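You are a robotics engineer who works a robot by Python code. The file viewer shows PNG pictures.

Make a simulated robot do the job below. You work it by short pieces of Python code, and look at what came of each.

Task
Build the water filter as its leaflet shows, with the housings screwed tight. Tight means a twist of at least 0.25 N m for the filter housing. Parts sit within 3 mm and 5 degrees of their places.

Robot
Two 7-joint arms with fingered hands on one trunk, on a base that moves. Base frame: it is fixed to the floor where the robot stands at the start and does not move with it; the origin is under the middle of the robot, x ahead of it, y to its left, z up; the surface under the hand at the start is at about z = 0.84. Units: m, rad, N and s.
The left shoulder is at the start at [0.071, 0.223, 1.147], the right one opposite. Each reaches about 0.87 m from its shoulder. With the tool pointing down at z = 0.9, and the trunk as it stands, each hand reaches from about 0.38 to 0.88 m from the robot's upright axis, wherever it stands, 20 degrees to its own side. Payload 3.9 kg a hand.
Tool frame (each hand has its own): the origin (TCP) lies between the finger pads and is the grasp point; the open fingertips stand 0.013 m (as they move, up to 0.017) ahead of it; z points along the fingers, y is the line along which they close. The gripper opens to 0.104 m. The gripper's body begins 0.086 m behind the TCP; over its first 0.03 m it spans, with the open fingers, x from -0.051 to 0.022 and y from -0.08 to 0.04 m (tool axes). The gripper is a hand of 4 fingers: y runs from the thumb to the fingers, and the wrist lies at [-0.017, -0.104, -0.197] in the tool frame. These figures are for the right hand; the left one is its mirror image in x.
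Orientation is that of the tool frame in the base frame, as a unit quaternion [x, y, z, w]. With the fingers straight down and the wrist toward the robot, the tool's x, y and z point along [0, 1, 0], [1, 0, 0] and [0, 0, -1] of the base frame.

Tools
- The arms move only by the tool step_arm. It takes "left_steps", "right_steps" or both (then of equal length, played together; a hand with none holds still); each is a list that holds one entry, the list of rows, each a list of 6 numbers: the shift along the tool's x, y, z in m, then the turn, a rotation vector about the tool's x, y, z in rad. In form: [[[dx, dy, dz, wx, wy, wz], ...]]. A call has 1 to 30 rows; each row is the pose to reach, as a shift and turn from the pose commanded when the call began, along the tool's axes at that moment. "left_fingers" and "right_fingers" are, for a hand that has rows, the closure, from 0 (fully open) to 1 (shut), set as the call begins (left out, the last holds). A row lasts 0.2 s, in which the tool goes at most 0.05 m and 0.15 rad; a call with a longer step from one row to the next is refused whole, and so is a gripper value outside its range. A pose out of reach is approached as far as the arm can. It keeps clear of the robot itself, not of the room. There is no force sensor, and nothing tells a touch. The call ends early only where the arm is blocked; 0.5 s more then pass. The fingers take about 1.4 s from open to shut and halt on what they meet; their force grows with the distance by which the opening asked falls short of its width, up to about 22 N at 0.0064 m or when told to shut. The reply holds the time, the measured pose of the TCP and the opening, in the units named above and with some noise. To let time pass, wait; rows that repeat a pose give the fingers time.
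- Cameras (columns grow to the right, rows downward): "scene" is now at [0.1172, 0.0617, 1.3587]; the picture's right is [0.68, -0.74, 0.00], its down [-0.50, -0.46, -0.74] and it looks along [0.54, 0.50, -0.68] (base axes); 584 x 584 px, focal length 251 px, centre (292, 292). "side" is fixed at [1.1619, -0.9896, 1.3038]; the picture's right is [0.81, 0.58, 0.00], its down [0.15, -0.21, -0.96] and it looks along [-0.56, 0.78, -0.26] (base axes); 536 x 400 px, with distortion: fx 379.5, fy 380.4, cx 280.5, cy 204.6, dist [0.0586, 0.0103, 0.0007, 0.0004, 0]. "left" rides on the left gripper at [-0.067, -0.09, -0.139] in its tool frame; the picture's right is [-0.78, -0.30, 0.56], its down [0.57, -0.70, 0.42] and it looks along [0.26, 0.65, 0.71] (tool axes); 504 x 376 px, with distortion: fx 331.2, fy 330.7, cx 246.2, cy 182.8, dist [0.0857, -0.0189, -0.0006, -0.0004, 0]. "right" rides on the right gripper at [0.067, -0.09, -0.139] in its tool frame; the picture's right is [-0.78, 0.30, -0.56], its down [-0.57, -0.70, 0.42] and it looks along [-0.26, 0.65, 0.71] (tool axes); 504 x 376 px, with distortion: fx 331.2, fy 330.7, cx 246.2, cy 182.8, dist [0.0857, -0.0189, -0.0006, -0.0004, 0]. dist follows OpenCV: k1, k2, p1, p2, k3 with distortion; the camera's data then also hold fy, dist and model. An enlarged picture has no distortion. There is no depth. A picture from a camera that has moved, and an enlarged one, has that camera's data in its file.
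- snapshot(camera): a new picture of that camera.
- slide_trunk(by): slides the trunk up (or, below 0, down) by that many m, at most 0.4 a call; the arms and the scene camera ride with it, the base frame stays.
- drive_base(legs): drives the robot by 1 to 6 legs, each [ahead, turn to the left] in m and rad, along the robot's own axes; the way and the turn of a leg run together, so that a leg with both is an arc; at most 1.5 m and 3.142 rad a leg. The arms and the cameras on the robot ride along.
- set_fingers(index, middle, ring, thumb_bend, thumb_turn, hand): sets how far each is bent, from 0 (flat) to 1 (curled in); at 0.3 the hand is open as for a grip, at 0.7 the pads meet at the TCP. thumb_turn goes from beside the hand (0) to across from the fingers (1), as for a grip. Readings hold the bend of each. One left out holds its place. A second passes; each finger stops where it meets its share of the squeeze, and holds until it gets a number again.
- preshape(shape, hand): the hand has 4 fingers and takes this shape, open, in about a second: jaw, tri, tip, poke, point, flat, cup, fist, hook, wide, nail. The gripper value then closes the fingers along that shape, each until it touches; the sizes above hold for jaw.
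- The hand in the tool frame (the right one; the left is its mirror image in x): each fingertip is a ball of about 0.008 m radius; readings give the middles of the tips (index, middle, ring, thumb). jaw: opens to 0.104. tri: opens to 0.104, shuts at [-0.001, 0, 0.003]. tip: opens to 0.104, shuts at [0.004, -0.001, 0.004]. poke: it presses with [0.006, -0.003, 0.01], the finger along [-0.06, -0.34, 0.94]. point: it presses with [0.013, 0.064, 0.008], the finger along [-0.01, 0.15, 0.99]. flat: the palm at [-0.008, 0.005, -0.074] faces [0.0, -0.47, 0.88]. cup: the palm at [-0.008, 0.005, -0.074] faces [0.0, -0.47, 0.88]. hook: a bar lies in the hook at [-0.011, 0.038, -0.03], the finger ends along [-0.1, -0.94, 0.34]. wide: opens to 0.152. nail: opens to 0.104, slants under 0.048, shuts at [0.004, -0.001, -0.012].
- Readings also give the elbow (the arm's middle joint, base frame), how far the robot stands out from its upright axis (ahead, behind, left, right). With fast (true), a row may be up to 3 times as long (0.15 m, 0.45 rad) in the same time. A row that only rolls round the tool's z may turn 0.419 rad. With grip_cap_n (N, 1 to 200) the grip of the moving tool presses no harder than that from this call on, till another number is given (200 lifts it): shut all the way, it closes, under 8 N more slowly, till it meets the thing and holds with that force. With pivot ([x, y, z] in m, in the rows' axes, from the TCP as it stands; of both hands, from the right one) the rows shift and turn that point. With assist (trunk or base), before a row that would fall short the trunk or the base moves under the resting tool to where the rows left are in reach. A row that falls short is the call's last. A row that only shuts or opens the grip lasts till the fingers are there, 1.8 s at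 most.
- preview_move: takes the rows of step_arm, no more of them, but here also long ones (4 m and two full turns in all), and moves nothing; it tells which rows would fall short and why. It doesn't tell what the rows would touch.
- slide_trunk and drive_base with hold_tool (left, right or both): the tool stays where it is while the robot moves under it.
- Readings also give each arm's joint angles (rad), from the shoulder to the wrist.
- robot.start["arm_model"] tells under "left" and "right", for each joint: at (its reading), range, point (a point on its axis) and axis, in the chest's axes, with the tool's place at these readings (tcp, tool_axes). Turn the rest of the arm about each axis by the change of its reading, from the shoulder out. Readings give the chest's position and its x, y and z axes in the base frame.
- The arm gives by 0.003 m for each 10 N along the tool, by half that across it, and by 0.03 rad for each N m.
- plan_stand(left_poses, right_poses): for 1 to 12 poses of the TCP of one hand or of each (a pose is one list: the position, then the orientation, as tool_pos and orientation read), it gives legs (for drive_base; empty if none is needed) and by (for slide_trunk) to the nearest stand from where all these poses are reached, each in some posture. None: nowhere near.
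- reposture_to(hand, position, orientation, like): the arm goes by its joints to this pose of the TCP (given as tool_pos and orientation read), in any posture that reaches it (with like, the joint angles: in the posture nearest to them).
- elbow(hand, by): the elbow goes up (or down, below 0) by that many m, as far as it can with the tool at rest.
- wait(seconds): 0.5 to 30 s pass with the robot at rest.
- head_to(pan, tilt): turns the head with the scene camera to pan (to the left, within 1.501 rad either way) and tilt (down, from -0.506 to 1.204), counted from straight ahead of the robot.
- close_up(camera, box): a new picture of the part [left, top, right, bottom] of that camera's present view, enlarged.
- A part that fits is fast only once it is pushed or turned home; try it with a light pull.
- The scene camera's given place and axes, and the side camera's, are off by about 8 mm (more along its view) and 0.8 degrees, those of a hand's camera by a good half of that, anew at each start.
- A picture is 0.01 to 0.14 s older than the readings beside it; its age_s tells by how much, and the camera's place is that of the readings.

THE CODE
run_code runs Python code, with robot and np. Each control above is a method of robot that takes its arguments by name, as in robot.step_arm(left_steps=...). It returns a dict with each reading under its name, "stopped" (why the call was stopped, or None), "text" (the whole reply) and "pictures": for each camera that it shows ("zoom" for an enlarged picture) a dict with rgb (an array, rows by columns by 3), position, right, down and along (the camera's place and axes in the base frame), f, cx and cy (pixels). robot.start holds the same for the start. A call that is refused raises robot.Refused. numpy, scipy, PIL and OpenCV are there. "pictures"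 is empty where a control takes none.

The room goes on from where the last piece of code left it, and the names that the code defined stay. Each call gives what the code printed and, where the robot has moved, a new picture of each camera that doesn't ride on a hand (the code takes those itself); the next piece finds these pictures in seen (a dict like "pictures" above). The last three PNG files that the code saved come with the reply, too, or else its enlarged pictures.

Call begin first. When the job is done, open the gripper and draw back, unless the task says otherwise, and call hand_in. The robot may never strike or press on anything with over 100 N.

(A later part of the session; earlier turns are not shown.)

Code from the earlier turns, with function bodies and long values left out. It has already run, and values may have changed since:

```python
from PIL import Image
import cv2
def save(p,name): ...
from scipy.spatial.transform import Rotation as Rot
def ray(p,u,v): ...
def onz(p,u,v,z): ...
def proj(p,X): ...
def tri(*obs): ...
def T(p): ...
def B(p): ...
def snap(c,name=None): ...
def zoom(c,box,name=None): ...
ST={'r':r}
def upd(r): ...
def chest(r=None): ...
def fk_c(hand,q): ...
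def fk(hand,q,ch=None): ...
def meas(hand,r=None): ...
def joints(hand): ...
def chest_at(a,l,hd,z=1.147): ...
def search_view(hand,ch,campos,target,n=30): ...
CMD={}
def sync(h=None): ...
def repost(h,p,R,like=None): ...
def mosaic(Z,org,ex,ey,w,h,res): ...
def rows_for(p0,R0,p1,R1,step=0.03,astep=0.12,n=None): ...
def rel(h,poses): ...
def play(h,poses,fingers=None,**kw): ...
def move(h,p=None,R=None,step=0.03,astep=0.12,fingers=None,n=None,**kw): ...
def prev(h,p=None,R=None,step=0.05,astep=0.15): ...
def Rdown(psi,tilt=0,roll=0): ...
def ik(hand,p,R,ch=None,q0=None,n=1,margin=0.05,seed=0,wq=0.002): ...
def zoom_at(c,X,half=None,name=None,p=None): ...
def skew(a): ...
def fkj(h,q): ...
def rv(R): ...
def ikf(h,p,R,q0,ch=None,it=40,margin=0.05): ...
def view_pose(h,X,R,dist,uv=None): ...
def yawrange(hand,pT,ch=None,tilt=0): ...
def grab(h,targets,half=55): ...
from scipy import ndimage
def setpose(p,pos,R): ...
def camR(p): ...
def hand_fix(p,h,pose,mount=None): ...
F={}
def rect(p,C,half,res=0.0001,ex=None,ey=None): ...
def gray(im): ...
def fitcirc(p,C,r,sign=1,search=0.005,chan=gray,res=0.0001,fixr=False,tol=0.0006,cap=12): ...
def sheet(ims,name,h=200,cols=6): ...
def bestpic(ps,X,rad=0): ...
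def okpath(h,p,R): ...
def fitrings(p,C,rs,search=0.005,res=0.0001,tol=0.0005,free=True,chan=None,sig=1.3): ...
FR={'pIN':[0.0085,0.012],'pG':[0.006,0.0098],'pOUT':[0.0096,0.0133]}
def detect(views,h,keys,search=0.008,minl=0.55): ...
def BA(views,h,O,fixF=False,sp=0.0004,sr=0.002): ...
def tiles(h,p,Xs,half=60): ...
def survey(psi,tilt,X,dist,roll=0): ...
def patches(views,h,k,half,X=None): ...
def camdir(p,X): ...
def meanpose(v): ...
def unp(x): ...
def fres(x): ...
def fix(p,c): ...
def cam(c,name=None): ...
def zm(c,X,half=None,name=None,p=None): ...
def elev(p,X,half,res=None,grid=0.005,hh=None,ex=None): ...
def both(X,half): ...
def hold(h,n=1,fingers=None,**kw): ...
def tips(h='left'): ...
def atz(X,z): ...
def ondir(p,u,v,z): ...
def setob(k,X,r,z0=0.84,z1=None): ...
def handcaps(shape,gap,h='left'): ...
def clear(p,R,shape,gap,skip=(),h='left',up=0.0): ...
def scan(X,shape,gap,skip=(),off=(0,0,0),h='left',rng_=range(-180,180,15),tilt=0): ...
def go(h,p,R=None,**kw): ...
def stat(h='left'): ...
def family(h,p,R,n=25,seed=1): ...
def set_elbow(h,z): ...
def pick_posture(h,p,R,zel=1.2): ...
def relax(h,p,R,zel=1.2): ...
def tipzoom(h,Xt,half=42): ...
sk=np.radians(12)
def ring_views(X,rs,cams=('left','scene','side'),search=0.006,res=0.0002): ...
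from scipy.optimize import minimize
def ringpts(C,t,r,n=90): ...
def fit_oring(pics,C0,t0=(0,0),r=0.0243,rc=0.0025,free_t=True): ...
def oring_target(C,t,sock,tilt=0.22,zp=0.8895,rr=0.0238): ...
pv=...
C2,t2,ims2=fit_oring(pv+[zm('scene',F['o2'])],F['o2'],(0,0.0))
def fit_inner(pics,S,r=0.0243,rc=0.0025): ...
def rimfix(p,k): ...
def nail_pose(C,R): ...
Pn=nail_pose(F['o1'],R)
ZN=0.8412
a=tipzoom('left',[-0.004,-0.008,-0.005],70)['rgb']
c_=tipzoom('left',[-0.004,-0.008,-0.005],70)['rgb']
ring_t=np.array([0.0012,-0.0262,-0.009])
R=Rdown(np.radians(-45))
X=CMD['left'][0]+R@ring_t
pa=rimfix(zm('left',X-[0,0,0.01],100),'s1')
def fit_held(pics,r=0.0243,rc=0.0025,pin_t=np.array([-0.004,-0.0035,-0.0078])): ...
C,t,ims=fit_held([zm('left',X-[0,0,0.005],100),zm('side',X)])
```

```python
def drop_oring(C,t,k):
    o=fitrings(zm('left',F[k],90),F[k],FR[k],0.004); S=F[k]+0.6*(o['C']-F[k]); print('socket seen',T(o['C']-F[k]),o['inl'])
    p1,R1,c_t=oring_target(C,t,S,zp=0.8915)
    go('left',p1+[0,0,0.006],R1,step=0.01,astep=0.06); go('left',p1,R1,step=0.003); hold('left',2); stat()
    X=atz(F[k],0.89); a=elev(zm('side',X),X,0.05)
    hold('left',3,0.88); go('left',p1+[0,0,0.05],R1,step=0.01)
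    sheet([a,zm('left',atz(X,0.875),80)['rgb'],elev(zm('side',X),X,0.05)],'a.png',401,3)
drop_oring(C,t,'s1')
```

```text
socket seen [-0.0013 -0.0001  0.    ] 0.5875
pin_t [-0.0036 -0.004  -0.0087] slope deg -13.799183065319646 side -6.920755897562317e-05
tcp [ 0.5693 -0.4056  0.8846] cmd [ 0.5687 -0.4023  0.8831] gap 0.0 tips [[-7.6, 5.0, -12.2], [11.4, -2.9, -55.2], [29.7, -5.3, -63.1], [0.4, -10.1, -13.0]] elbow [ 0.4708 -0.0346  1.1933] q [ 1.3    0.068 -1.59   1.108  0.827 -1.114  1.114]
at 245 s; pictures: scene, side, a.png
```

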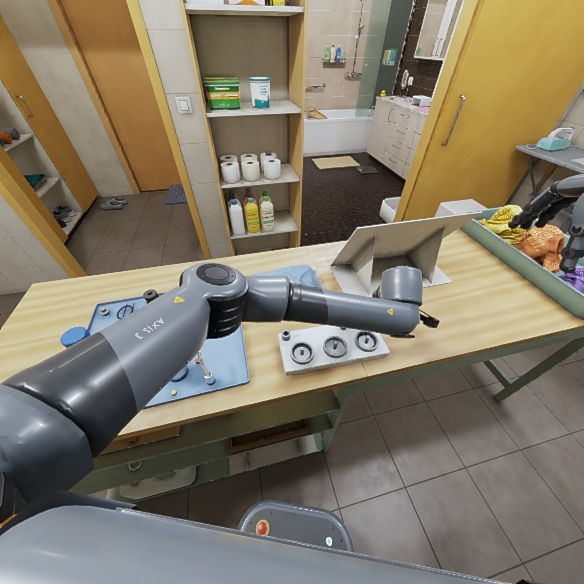

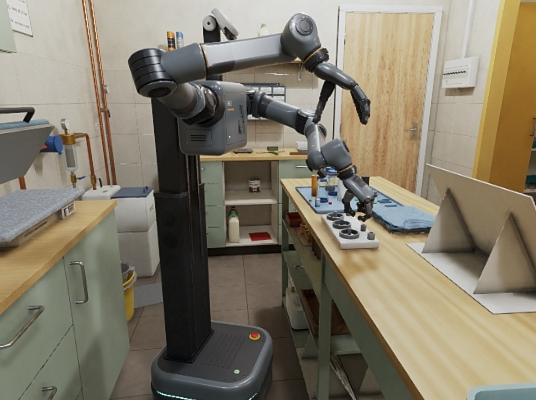

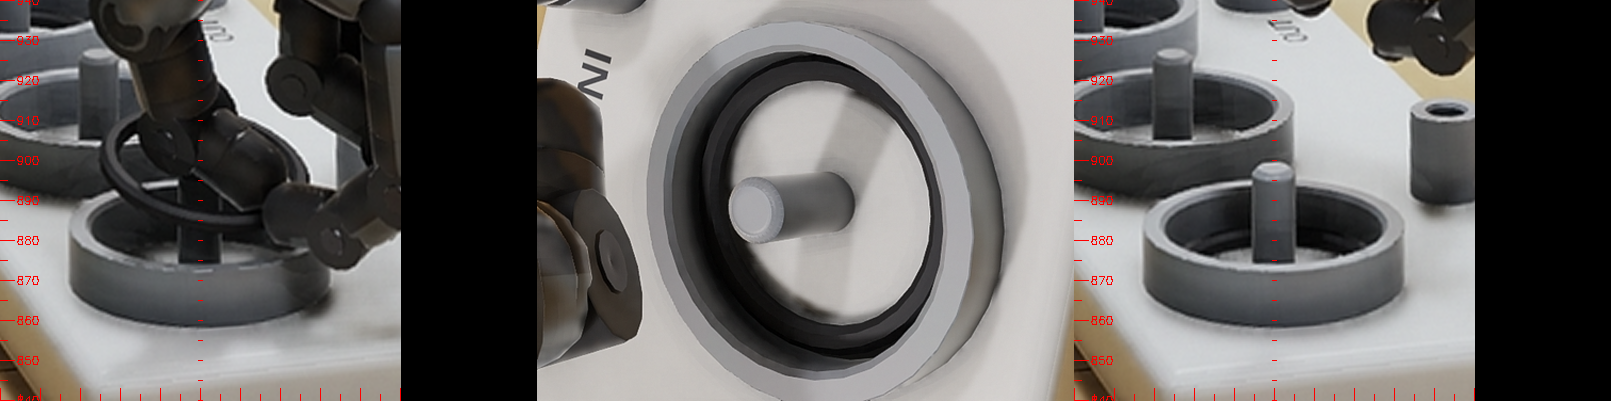

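```python
R=Rdown(np.radians(-13))
go('left',B([0.60,-0.33,1.03]),Rdown(-0.8),fingers=0.85)
go('left',B([0.72,0.0,1.04]),Rdown(-0.4))
Pn=nail_pose(C2,R)
go('left',atz(Pn,1.03),R); stat()
go('left',atz(Pn,0.875),R,step=0.02); hold('left',2); stat()
C2b,t2b,ims=fit_oring([zm('left',C2,90),pv[0],pv[1]],C2,t2)
X=atz(Pn,0.86)
sheet(ims[:1]+[cam('left')['rgb'],elev(zm('side',X),X,0.05)],'a.png',401,3)
```

```text
tcp [0.8819 0.3165 1.0299] cmd [0.8818 0.3159 1.03  ] gap 0.0142 tips [[-7.5, 13.8, -12.2], [11.1, -3.3, -45.8], [30.9, -7.5, -53.9], [-0.3, -15.9, -12.5]] elbow [0.4404 0.3441 1.3116] q [ 0.96   1.564 -1.241  1.227  1.785 -0.658  0.024]
tcp [0.8804 0.3171 0.875 ] cmd [0.8818 0.3159 0.875 ] gap 0.0142 tips [[-7.5, 13.8, -12.2], [11.1, -3.3, -45.8], [30.9, -7.5, -53.9], [-0.3, -15.9, -12.5]] elbow [0.4719 0.3081 1.2285] q [ 0.775  1.246 -1.211  0.902  1.854 -0.468 -0.169]
ring [0.8578 0.3225 0.8514] tilt deg [-9.4 -9.3] cost -5.97
at 255 s; pictures: scene, side, a.png
```

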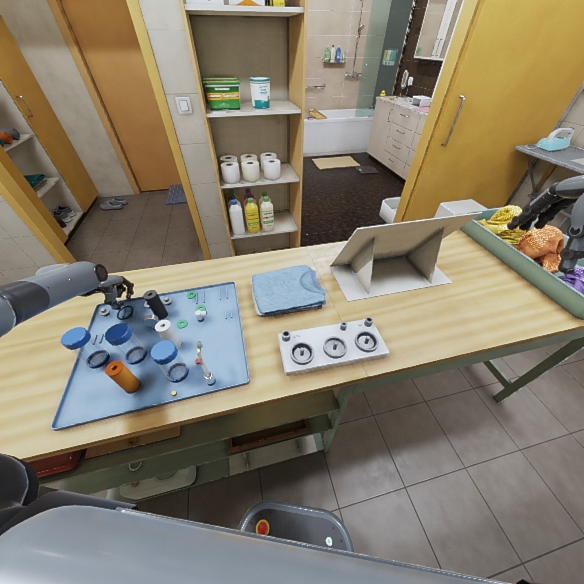

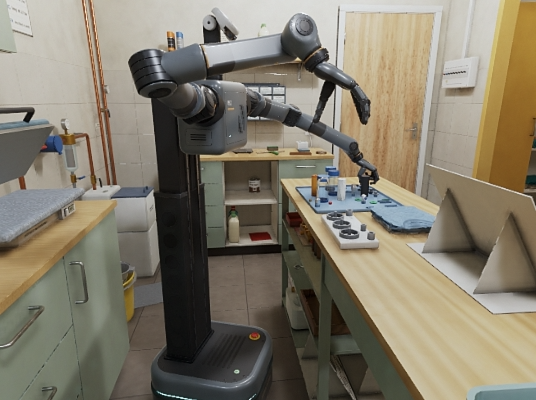

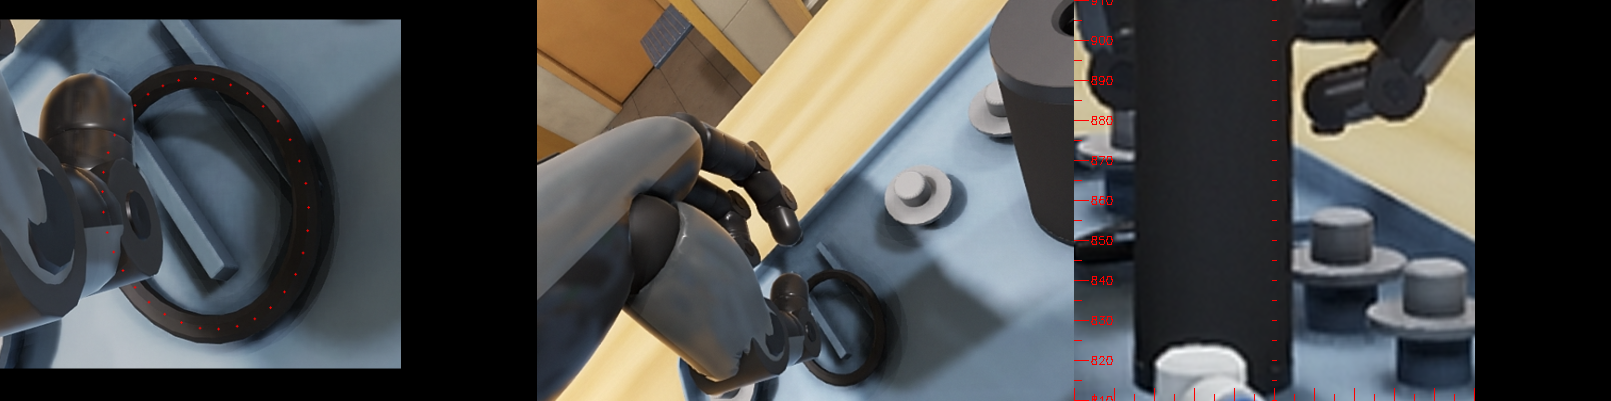

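```python
go('left',atz(Pn,0.856),R,step=0.006); go('left',atz(Pn,0.8497),R,step=0.003); hold('left',2); stat()
a=tipzoom('left',[-0.004,-0.012,-0.005],80)['rgb']
hold('left',1,1.0,grip_cap_n=5); hold('left',2); stat()
b=tipzoom('left',[-0.004,-0.012,-0.005],80)['rgb']
go('left',atz(Pn,0.875),R,step=0.006); stat()
c_=tipzoom('left',[-0.004,-0.012,-0.005],80)['rgb']
sheet([a,b,c_],'a.png',376,3)
```

```text
tcp [0.8808 0.3167 0.8504] cmd [0.8818 0.3159 0.8497] gap 0.0142 tips [[-7.5, 13.8, -12.2], [11.1, -3.3, -45.8], [30.9, -7.5, -53.9], [-0.3, -15.9, -12.5]] elbow [0.4754 0.2908 1.2036] q [ 0.752  1.157 -1.162  0.784  1.878 -0.473 -0.26 ]
tcp [0.8808 0.3164 0.8502] cmd [0.8818 0.3159 0.8497] gap 0.0001 tips [[-7.9, 5.0, -11.3], [11.4, -2.7, -52.5], [30.5, -7.1, -60.1], [0.2, -10.0, -12.0]] elbow [0.4754 0.2908 1.2036] q [ 0.752  1.157 -1.161  0.782  1.878 -0.473 -0.262]
tcp [0.8812 0.3169 0.8744] cmd [0.8818 0.3159 0.875 ] gap 0.0001 tips [[-7.9, 5.0, -11.3], [11.4, -2.7, -52.5], [30.5, -7.1, -60.1], [0.2, -10.0, -12.0]] elbow [0.4714 0.3071 1.2285] q [ 0.806  1.248 -1.271  0.897  1.901 -0.452 -0.182]
at 262 s; pictures: scene, side, a.png
```

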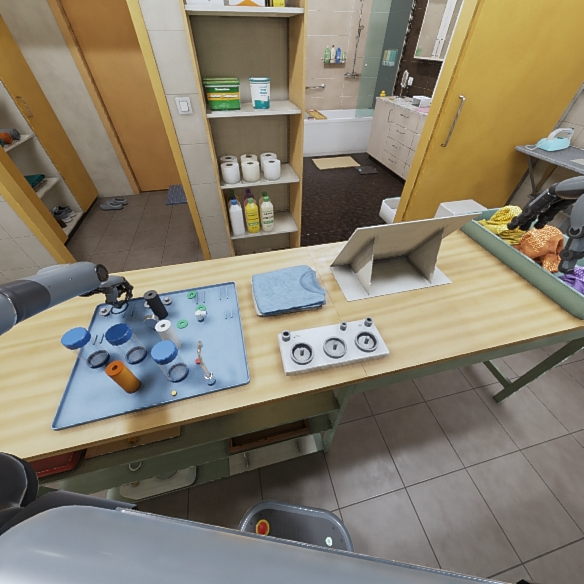

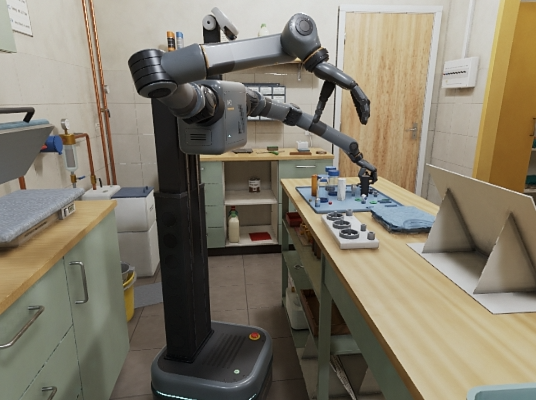

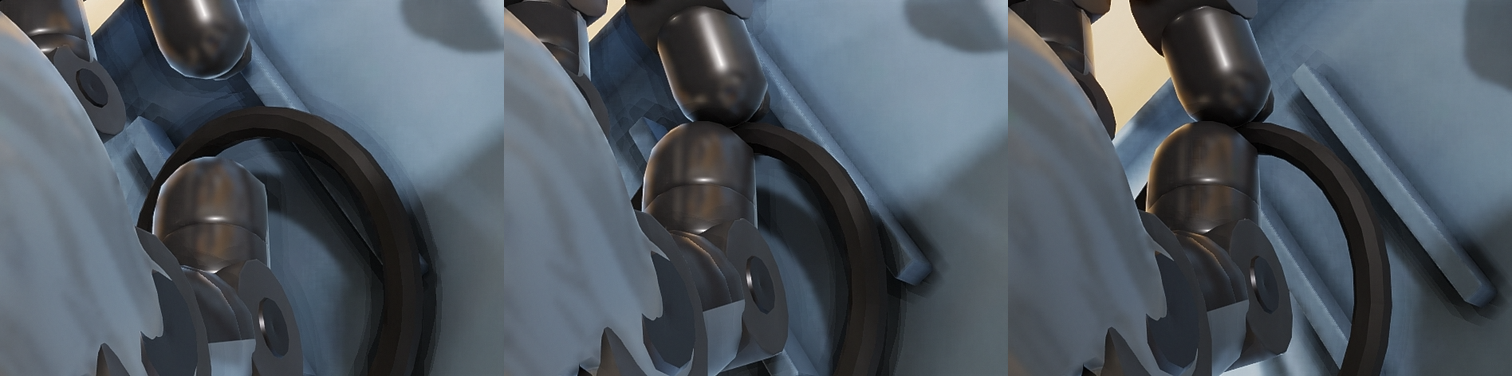

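```python
go('left',atz(Pn,1.03),R,step=0.02)
go('left',B([0.72,0.0,1.03]),Rdown(-0.5),step=0.025)
R=Rdown(np.radians(-40))
go('left',atz(F['s2'],0.99)-R@ring_t,R,step=0.025); stat()
go('left',atz(F['s2'],0.915)-R@ring_t,R,step=0.02); hold('left',2); stat()
X=CMD['left'][0]+R@ring_t
C,t,ims=fit_held([zm('left',X-[0,0,0.005],100),zm('side',X)])
sheet(ims,'a.png',401,3)
```

```text
tcp [ 0.5757 -0.3065  0.9804] cmd [ 0.5762 -0.3061  0.981 ] gap 0.0001 tips [[-8.6, 3.9, -11.1], [11.2, -2.6, -55.1], [30.5, -5.3, -62.9], [0.1, -8.5, -12.9]] elbow [0.5283 0.1204 1.2105] q [ 1.175  0.646 -1.422  1.874  0.6   -1.182  1.351]
tcp [ 0.5748 -0.3062  0.9066] cmd [ 0.5762 -0.3061  0.906 ] gap 0.0001 tips [[-8.6, 3.9, -11.1], [11.2, -2.6, -55.1], [30.5, -5.3, -62.9], [0.1, -8.5, -12.9]] elbow [0.5178 0.1166 1.1758] q [ 1.082  0.574 -1.511  1.737  0.459 -1.072  1.398]
ring [ 0.5594 -0.2858  0.912 ] tilt [-4.9 -1.1] x [-4.3 -2.8  9.3  0.1 -0.2] cost -3.11
at 272 s; pictures: scene, side, a.png
```

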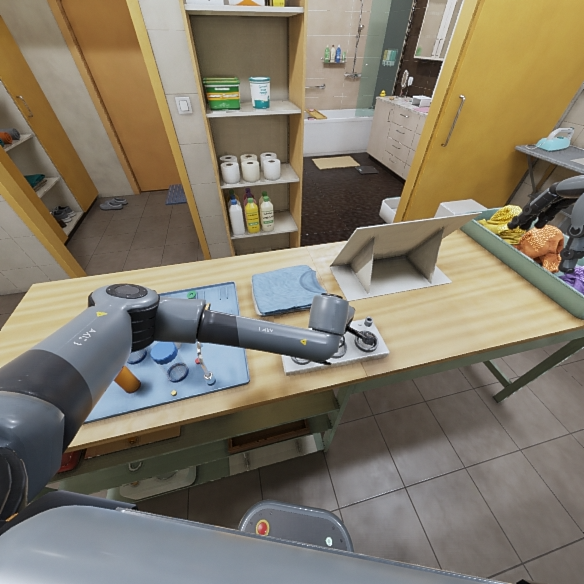

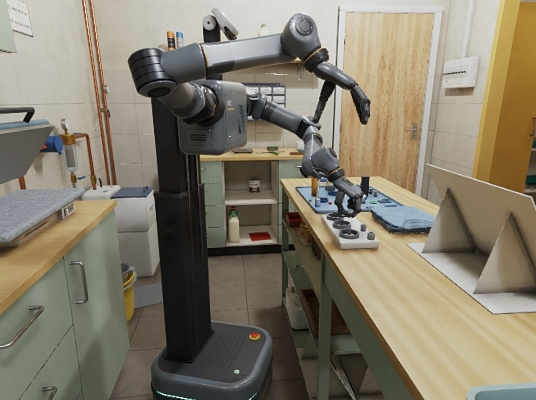

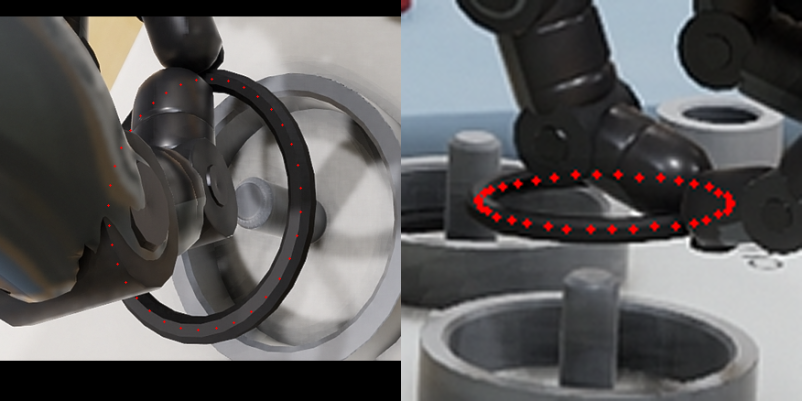

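```python
C=C+B([-0.0007,0,0])
p0_=oring_target
def drop_oring(C,t,k,tilt=0.22):
    o=fitrings(zm('left',F[k],90),F[k],FR[k],0.004); S=F[k]+0.5*(o['C']-F[k]); print('socket seen',T(o['C']-F[k]),o['inl'])
    p1,R1,c_t=oring_target(C,t,S,tilt=tilt,zp=0.8915)
    go('left',p1+[0,0,0.006],R1,step=0.01,astep=0.06); go('left',p1,R1,step=0.003); hold('left',2); stat()
    X=atz(F[k],0.89); a=elev(zm('side',X),X,0.05)
    hold('left',3,0.88); go('left',p1+[0,0,0.05],R1,step=0.01)
    sheet([a,zm('left',atz(X,0.875),80)['rgb'],elev(zm('side',X),X,0.05)],'a.png',401,3)
drop_oring(C,t,'s2',0.27)
```

```text
socket seen [ 0.0004 -0.0001  0.    ] 0.6083333333333333
pin_t [-0.0039 -0.0037 -0.008 ] slope deg -10.636175516864673 side -3.1973691803411597e-07
tcp [ 0.574  -0.3068  0.8838] cmd [ 0.5735 -0.3062  0.8834] gap 0.0001 tips [[-8.6, 3.9, -11.1], [11.2, -2.6, -55.1], [30.5, -5.3, -62.9], [0.1, -8.5, -12.9]] elbow [0.5128 0.0646 1.1845] q [ 1.173  0.412 -1.51   1.524  0.792 -1.203  1.19 ]
at 278 s; pictures: scene, side, a.png
```

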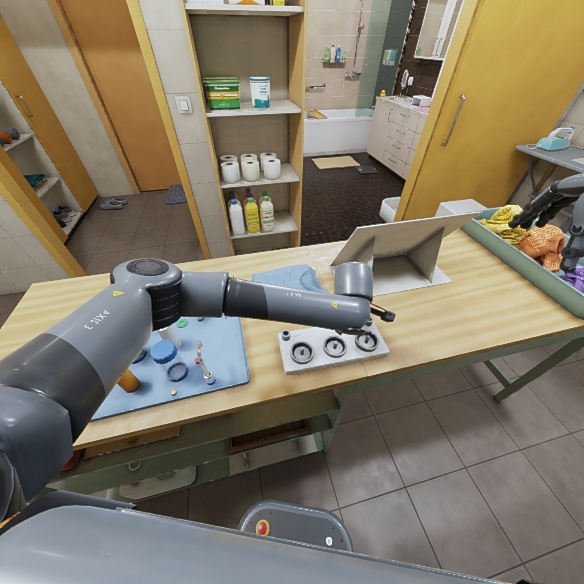

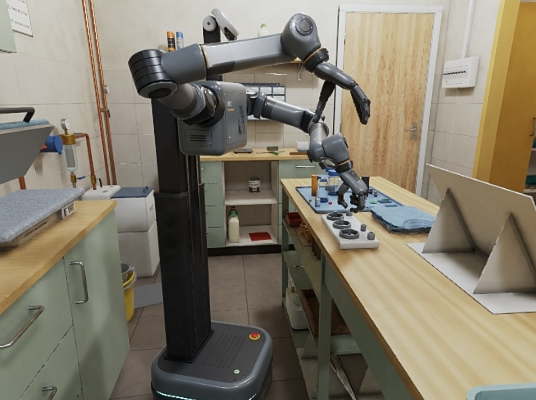

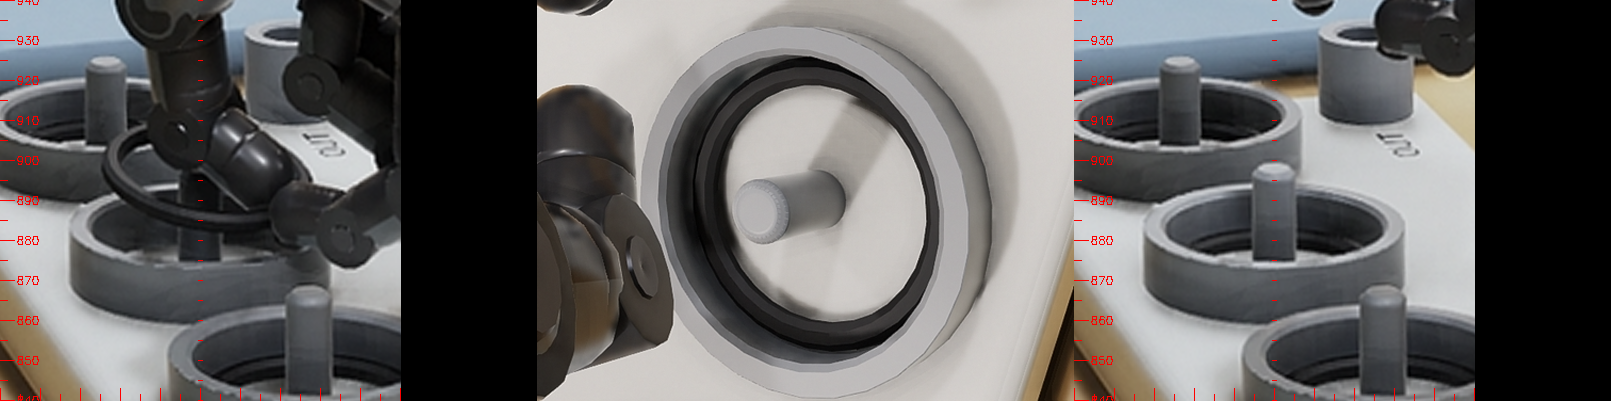

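```python
R=Rdown(-0.9,0.3)
for k in ['s2','s1']:
    go('left',view_pose('left',atz(F[k],0.875),R,0.27),R); hold('left',2)
    X=atz(F[k],0.8715); pa=rimfix(zm('left',X,70),k); SV=globals().setdefault('SV',{}); SV[k]=pa
go('left',B([0.68,-0.05,1.04]),Rdown(-0.6,0.1))
R=Rdown(-0.2,0.35); p=view_pose('left',B([0.84,0.11,0.85]),R,0.33); print(T(p)); go('left',p,R); hold('left',2)
for k in ['s2','s1']: fit_inner([SV[k],rimfix(zm('scene',atz(F[k],0.8715)),k)],F[k])
pw=zm('left',B([0.84,0.11,0.85]),125)
def plan_view(p,X,half,res):
    im=rect(p,X,half,res)[0]; n=im.shape[0]//2; x=T(X)
    for a in np.arange(np.ceil((x[0]-half)*100),(x[0]+half)*100)/100:
        y=int(round(n-(a-x[0])/res)); cv2.line(im,(0,y),(10,y),(255,0,0),1); cv2.putText(im,'%d'%round(a*1000),(12,y+4),0,0.35,(255,0,0),1)
    for l in np.arange(np.ceil((x[1]-half)*100),(x[1]+half)*100)/100:
        xx=int(round(n-(l-x[1])/res)); cv2.line(im,(xx,0),(xx,10),(255,0,0),1); cv2.putText(im,'%d'%round(l*1000),(xx-10,22),0,0.35,(255,0,0),1)
    return im
Image.fromarray(plan_view(pw,B([0.84,0.10,0.851]),0.1,0.00025)).save('a.png')
X=F['w3']; sheet([elev(zm('side',X),X,0.04),elev(zm('scene',X),X,0.04)],'b.png',401,3)
```

```text
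[0.8212 0.1898 1.0119]
offset mm [-0.1  0.2] z 0.8716 tilt deg [0.1 0.7] n [90, 61] med 0.48
offset mm [ 0.7 -0.2] z 0.8716 tilt deg [0.1 0.7] n [90, 62] med 0.51
at 287 s; pictures: scene, side, a.png, b.png
```

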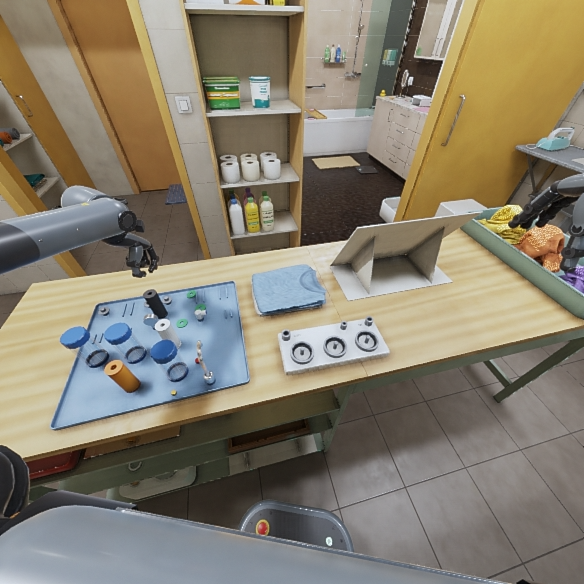

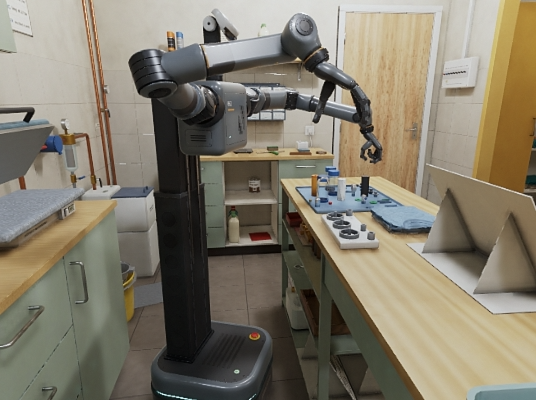

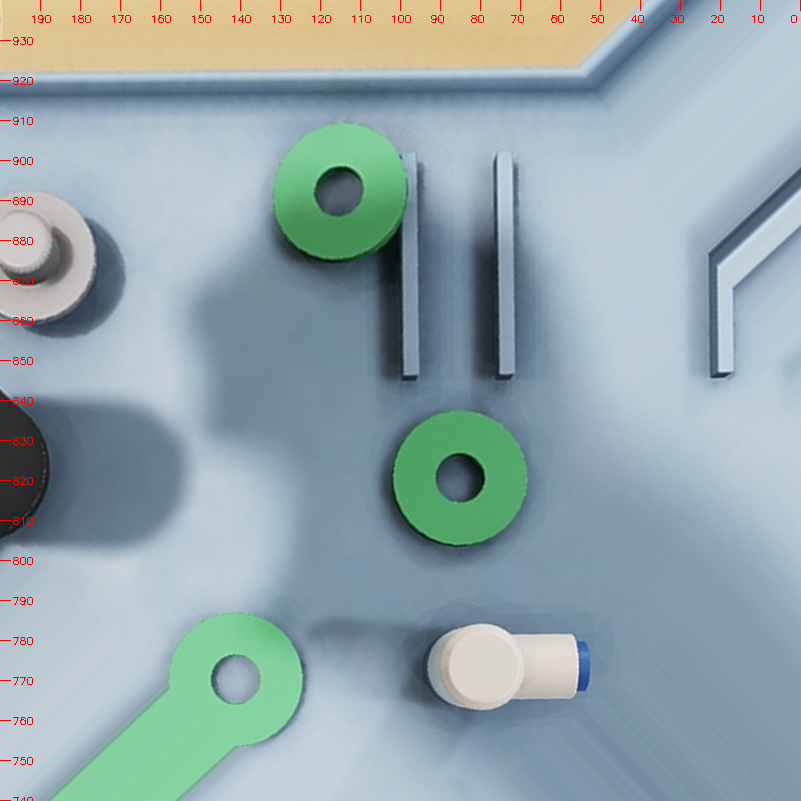

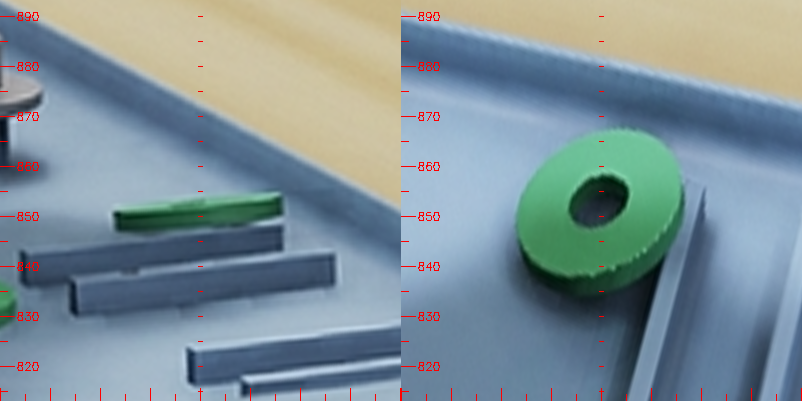

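```python
def rail(name,a0,a1,l0,l1,r,z1):
    n=int(np.hypot(a1-a0,l1-l0)/0.005)+2
    for i,s_ in enumerate(np.linspace(0,1,n)): setob('%s_%d'%(name,i),B([a0+(a1-a0)*s_,l0+(l1-l0)*s_,z1]),r)
for j,l in enumerate((0.0975,0.0735,0.0195,-0.0045)): rail('rail%d'%j,0.848,0.900,l,l,0.002,0.8515)
for j,l in enumerate((0.013,-0.006)): rail('rails%d'%j,0.758,0.785,l,l,0.002,0.8515)
rail('rimfar',0.919,0.919,-0.02,0.41,0.003,0.853); rail('rimnear',0.521,0.521,-0.02,0.41,0.003,0.853)
F['elb']=B([0.7735,0.0835,0.883]); F['w3']=B([0.8922,0.1148,0.8522])
WOFF=np.array([-0.0045,-0.001,0])
for k in ['w1','w2']: print(k,scan(atz(F[k],ZN),'nail',0.044,off=WOFF))
print('w3',scan(atz(F['w3'],ZN+0.003),'nail',0.044,off=WOFF,skip=('rail0','rail1'),tilt=-0.15))
```

```text
w1 [(-105, 0.0028, 'black'), (-90, -0.0092, 'elb'), (-75, -0.0142, 'elb'), (-60, 0.0, 'elb'), (-45, 0.013, 'black'), (-30, 0.0065, 'white'), (-15, 0.0011, 'white'), (0, 0.0009, 'white'), (15, 0.0001, 'white'), (30, -0.0024, 'white'), (45, -0.0005, 'white'), (60, -0.0025, 'black'), (75, 0.0022, 'elb'), (90, -0.0105, 'elb'), (105, -0.0113, 'elb'), (120, 0.001, 'elb'), (135, 0.0106, 'white')]
w2 [(-90, 0.0149, 'rail1_2'), (-75, 0.0132, 'rail1_3'), (-60, 0.0114, 'rail2_0'), (-45, 0.0064, 'rail1_0'), (-30, -0.0011, 'rail1_0'), (-15, -0.0062, 'rail1_0'), (0, -0.015, 'elb'), (15, -0.013, 'elb'), (30, -0.0149, 'elb_n'), (45, -0.0038, 'rail0_0'), (60, 0.0037, 'rail0_0'), (75, -0.0022, 'elb'), (90, -0.0057, 'elb')]
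w3 [(-45, -0.0008, 'black'), (-30, -0.0002, 'black'), (-15, -0.0003, 'rimfar_25'), (0, -0.0003, 'rimfar_26'), (15, -0.0003, 'rimfar_28'), (30, -0.0003, 'rimfar_30'), (45, -0.0003, 'rimfar_31'), (60, 0.0015, 'rimfar_32')]
at 287 s; pictures: none, as the robot has not moved
```

```python
def see(k,X=None,half=80,c='left',search=0.004):
    X=F[k] if X is None else X; o=fitrings(zm(c,X,half),X,FR[k],search); print('see',k,T(o['C']),'d',T(o['C']-X),round(o['inl'],2)); return o
def pick_washer(k,psi,c0=0.58):
    R=Rdown(np.radians(psi)); P=F[k]-R@WOFF
    go('left',atz(P,1.02),R,fingers=c0); go('left',atz(P,0.87),R,step=0.02); hold('left',2); stat()
    o=see(k); 
    if o['inl']>0.35: P=P+0.6*(o['C']-F[k])
    go('left',atz(P,0.848),R,step=0.008); go('left',atz(P,ZN),R,step=0.003); hold('left',2); stat()
    a=tipzoom('left',[-0.004,0,-0.005],80)['rgb']
    hold('left',1,1.0,grip_cap_n=5); hold('left',2); stat()
    b=tipzoom('left',[-0.004,0,-0.005],80)['rgb']
    go('left',atz(P,0.862),R,step=0.006); stat()
    X=atz(F[k],0.865)
    sheet([a,b,tipzoom('left',[-0.004,0,-0.005],80)['rgb'],elev(zm('side',X),X,0.04)],'a.png',376,2)
go('left',B([0.81,0.12,1.03]),Rdown(-1.0))
pick_washer('w2',-80)
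```

```text
tcp [0.8261 0.0843 0.8702] cmd [0.8259 0.0842 0.87  ] gap 0.0437 tips [[-9.9, 28.1, -11.7], [10.1, -4.6, -46.0], [29.9, -7.3, -54.0], [-0.2, -30.9, -13.3]] elbow [0.4999 0.245  1.1987] q [ 0.871  0.984 -0.981  0.887  2.047 -1.011 -1.262]
see w2 [0.8214 0.0851 0.8486] d [0.0001 0.0007 0.    ] 0.9
tcp [0.8251 0.0847 0.8409] cmd [0.826  0.0846 0.8412] gap 0.0437 tips [[-9.9, 28.1, -11.7], [10.1, -4.6, -46.0], [29.9, -7.3, -54.0], [-0.2, -30.9, -13.3]] elbow [0.5015 0.2217 1.1813] q [ 0.867  0.887 -0.955  0.738  2.033 -1.023 -1.346]
tcp [0.8262 0.0843 0.8422] cmd [0.826  0.0846 0.8412] gap 0.0261 tips [[-9.2, 19.6, -10.7], [10.8, -3.6, -55.0], [30.2, -6.0, -61.2], [0.5, -23.7, -13.6]] elbow [0.5015 0.2217 1.1813] q [ 0.867  0.888 -0.955  0.74   2.035 -1.023 -1.344]
tcp [0.825  0.0836 0.8619] cmd [0.826  0.0846 0.862 ] gap 0.0257 tips [[-9.3, 20.5, -10.9], [10.8, -3.6, -55.0], [30.2, -6.0, -61.2], [0.5, -23.7, -13.6]] elbow [0.5021 0.2373 1.1907] q [ 0.862  0.955 -0.958  0.85   2.028 -1.018 -1.279]
at 299 s; pictures: scene, side, a.png
```

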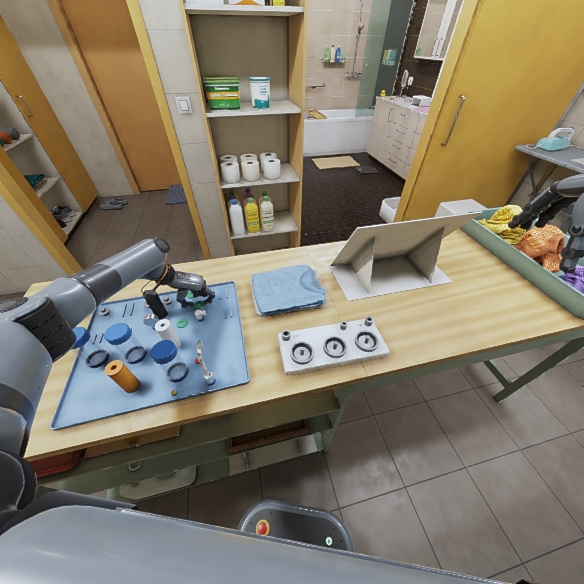

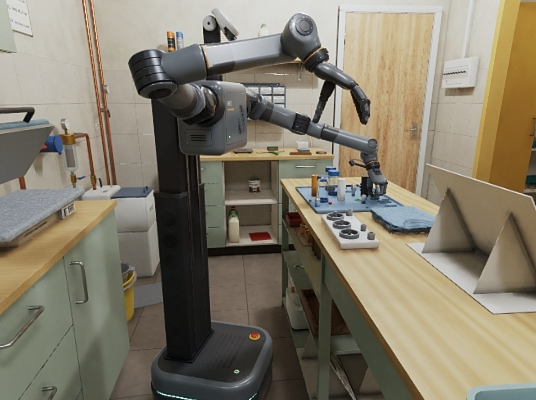

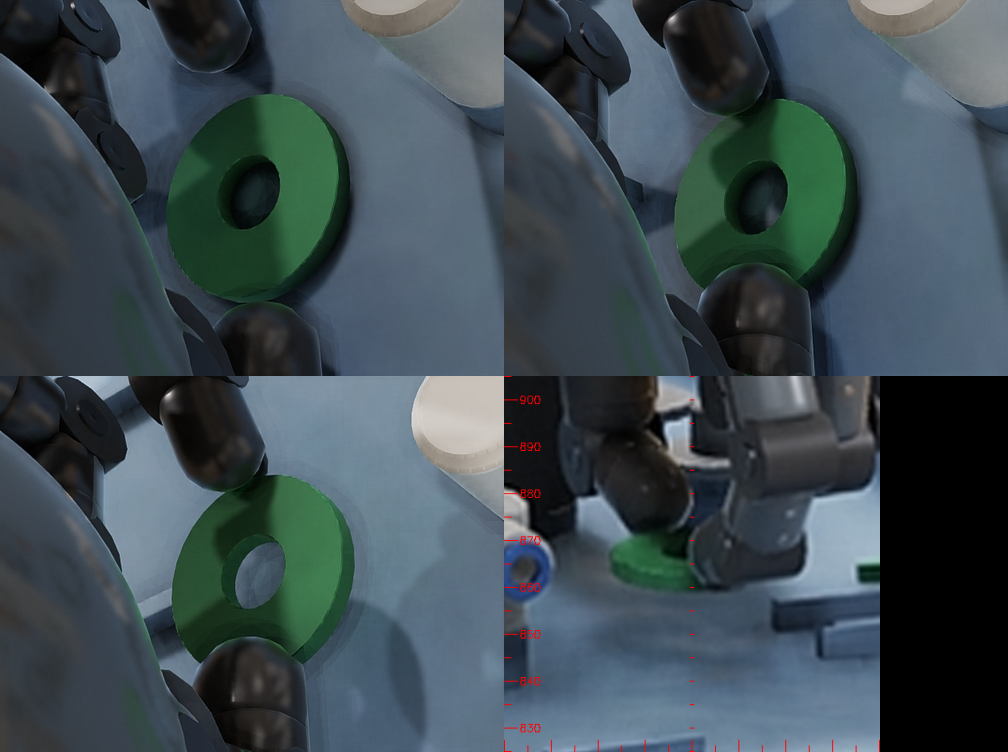

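```python
def washer_measure(k):
    p0,R0=CMD['left']; X=p0+R0@np.array([-0.0045,-0.002,-0.0073])
    pz=zm('left',X-[0,0,0.008],100); ow=fitrings(pz,X,[0.0062,0.017],0.005,chan=None); os_=fitrings(pz,F[k],FR[k],0.004)
    d=T(os_['C']-ow['C']); print('washer',T(ow['C']),ow['r'],round(ow['inl'],2),'socket d',T(os_['C']-F[k]),round(os_['inl'],2),'need',d[:2])
    Y=atz(F[k],X[2]-0.008)
    return d*[1,1,0],[ow['vis'],os_['vis'],elev(zm('side',Y),Y,0.03)]
def carry_washer(k,psi=-35):
    go('left',atz(CMD['left'][0],1.02),step=0.02)
    go('left',B([0.70,-0.05,1.02]),Rdown(-0.8),step=0.025)
    R=Rdown(np.radians(psi)); P=F[k]-R@np.array([-0.0045,-0.002,0])
    go('left',atz(P,0.98),R,step=0.025); go('left',atz(P,0.897),R,step=0.02); hold('left',3); stat()
    d,ims=washer_measure(k); sheet(ims,'a.png',401,3); return d
d=carry_washer('s1')
```

```text
tcp [ 0.5573 -0.3806  0.8955] cmd [ 0.557  -0.3807  0.897 ] gap 0.0263 tips [[-8.9, 19.3, -12.4], [11.0, -1.8, -55.2], [30.6, -5.0, -62.8], [-1.1, -23.9, -12.7]] elbow [0.4883 0.0371 1.1541] q [ 1.089  0.276 -1.468  1.447  0.456 -1.148  1.429]
washer [ 0.5518 -0.3831  0.9043] [0.0062 0.0168] 0.8 socket d [-0.     -0.0001  0.    ] 0.45 need [ 0.001  -0.0003]
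at 309 s; pictures: scene, side, a.png
```

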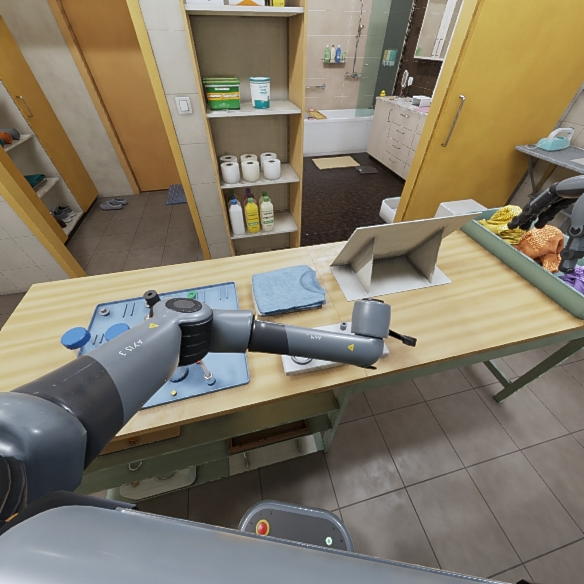

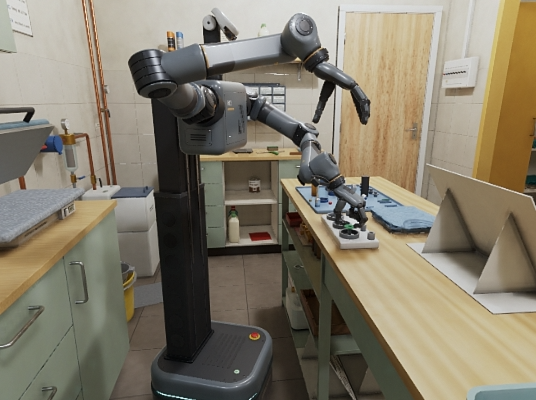

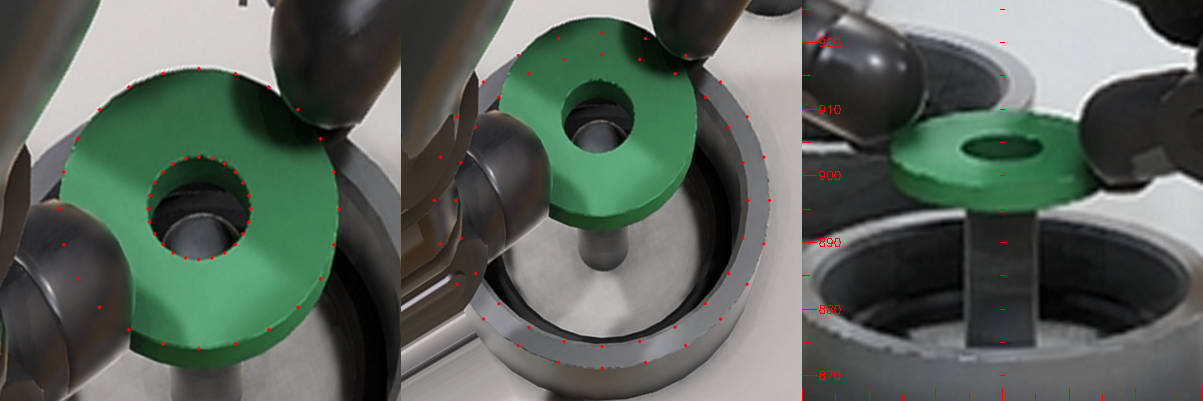

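```python
def drop_washer(k,d):
    P=CMD['left'][0]+B(d); go('left',P,step=0.003); go('left',atz(P,0.882),step=0.002); hold('left',1); stat()
    X=atz(F[k],0.89); a=elev(zm('side',X),X,0.04)
    hold('left',3,0.6); go('left',atz(P,0.93),step=0.01)
    sheet([a,zm('left',atz(X,0.875),80)['rgb'],elev(zm('side',X),X,0.04)],'b.png',401,3)
drop_washer('s1',d*0.5)
```

```text
tcp [ 0.5557 -0.3815  0.8826] cmd [ 0.5575 -0.3808  0.882 ] gap 0.0257 tips [[-9.4, 20.6, -10.5], [11.0, -1.8, -55.2], [30.6, -5.0, -62.8], [-1.0, -23.1, -13.0]] elbow [0.4854 0.0346 1.1487] q [ 1.072  0.258 -1.48   1.41   0.436 -1.122  1.435]
at 315 s; pictures: scene, side, b.png
```

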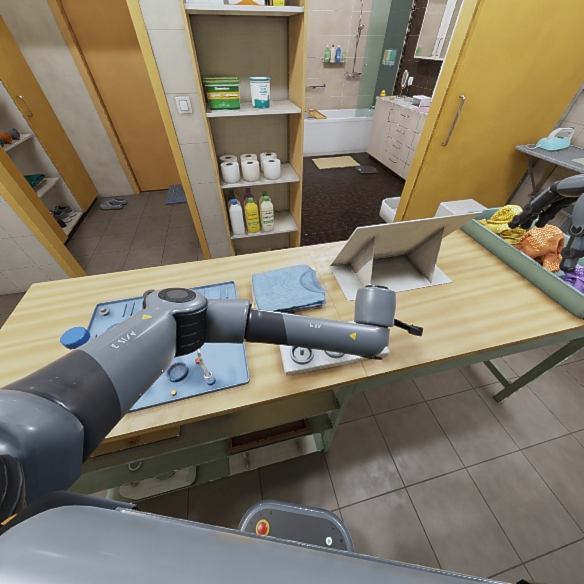

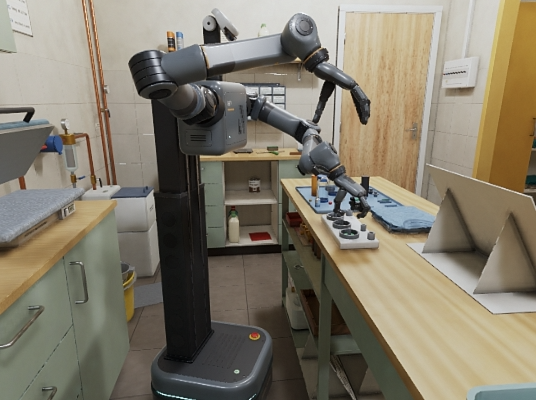

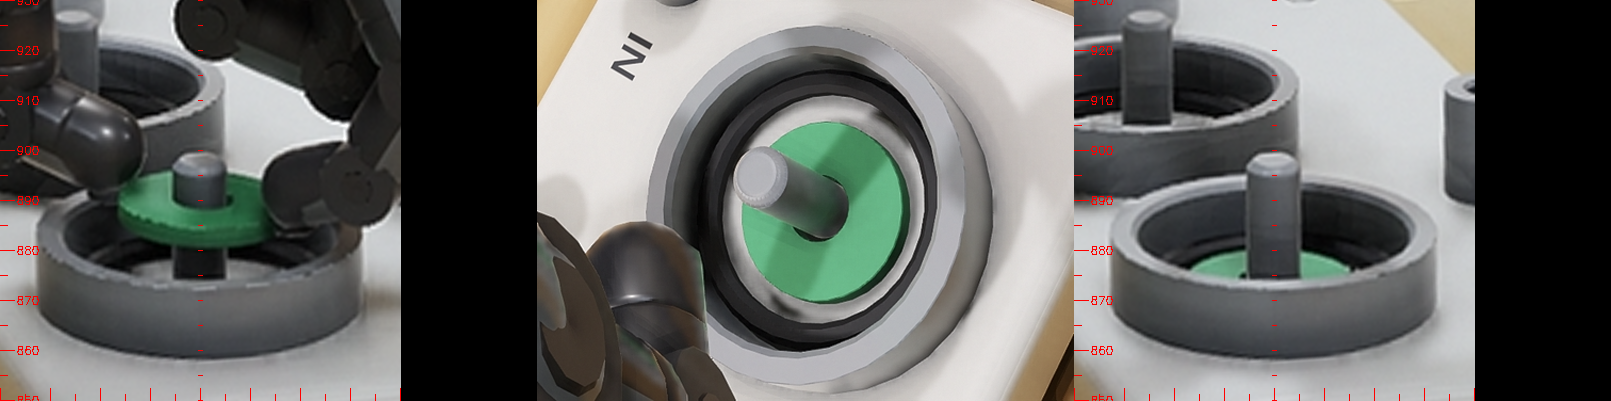

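```python
def to_tray(psi=-0.6,z=1.03):
    go('left',atz(CMD['left'][0],z),step=0.03); go('left',B([0.70,-0.05,z]),Rdown(psi))
    if ST['r']['left_elbow'][2]<1.2: set_elbow('left',1.24)
to_tray()
print(scan(atz(F['w1'],ZN),'nail',0.044,off=WOFF,rng_=range(-55,-30,5)))
pick_washer('w1',-45)
```

```text
[(-55, 0.0046, 'elb'), (-50, 0.0092, 'elb'), (-45, 0.013, 'black'), (-40, 0.0111, 'white'), (-35, 0.0085, 'white')]
tcp [0.7746 0.1426 0.8685] cmd [0.7743 0.1436 0.87  ] gap 0.0426 tips [[-9.3, 28.6, -11.9], [11.6, -4.7, -46.0], [30.3, -7.0, -53.8], [-0.8, -30.2, -12.4]] elbow [0.4368 0.3501 1.2518] q [ 0.654  1.443 -1.175  1.618  1.587 -0.374 -0.138]
see w1 [0.7695 0.1414 0.8485] d [-0.0009  0.0003  0.    ] 0.23
tcp [0.7751 0.1436 0.841 ] cmd [0.7743 0.1436 0.8412] gap 0.0426 tips [[-9.3, 28.6, -11.9], [11.6, -4.7, -46.0], [30.3, -7.0, -53.8], [-0.8, -30.2, -12.4]] elbow [0.4396 0.3452 1.2324] q [ 0.63   1.377 -1.182  1.548  1.587 -0.346 -0.176]
tcp [0.7736 0.1443 0.8413] cmd [0.7743 0.1436 0.8412] gap 0.0272 tips [[-9.3, 20.1, -11.8], [10.0, -3.2, -54.5], [29.1, -5.4, -61.6], [0.1, -23.8, -12.5]] elbow [0.4412 0.3433 1.234 ] q [ 0.63   1.379 -1.182  1.552  1.581 -0.346 -0.171]
tcp [0.774  0.1427 0.8613] cmd [0.7743 0.1436 0.862 ] gap 0.0269 tips [[-9.3, 20.1, -11.8], [11.2, -3.3, -55.8], [30.4, -4.1, -62.9], [0.1, -23.8, -12.5]] elbow [0.4345 0.348  1.2468] q [ 0.654  1.419 -1.192  1.592  1.59  -0.356 -0.152]
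at 330 s; pictures: scene, side, a.png
```

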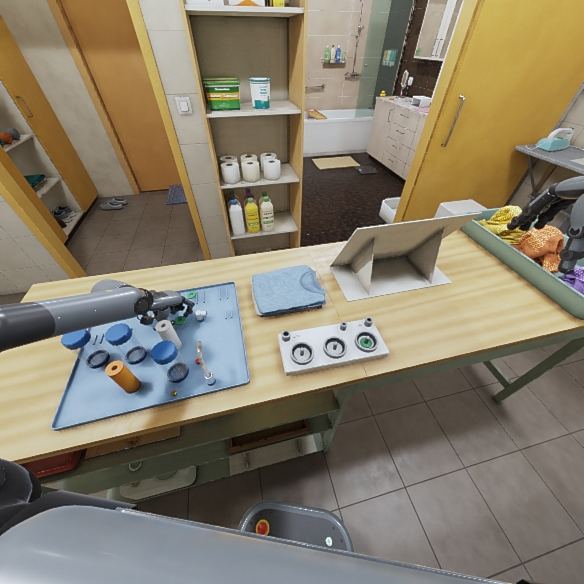

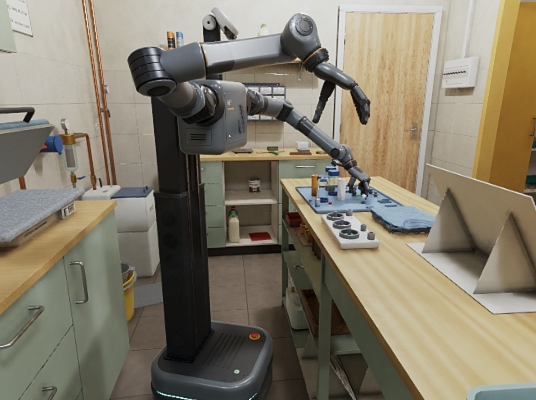

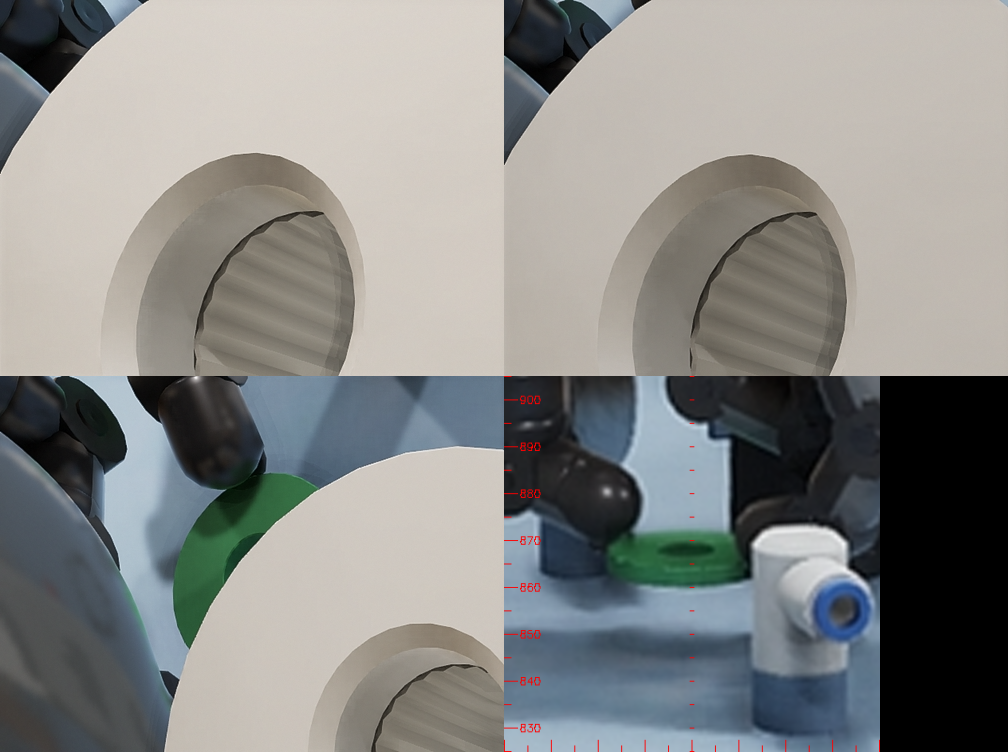

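```python
d=carry_washer('s2')
```

```text
tcp [ 0.5619 -0.2877  0.8977] cmd [ 0.5611 -0.2858  0.897 ] gap 0.0268 tips [[-8.5, 20.3, -11.3], [11.2, -3.3, -55.8], [30.4, -4.1, -62.9], [0.2, -22.8, -12.2]] elbow [0.4982 0.1317 1.1407] q [ 0.925  0.565 -1.403  1.796  0.347 -1.204  1.396]
washer [ 0.5563 -0.2895  0.9043] [0.0061 0.0165] 0.68 socket d [-0.0011  0.0006  0.    ] 0.45 need [-0.0006  0.0018]
at 339 s; pictures: scene, side, a.png
```

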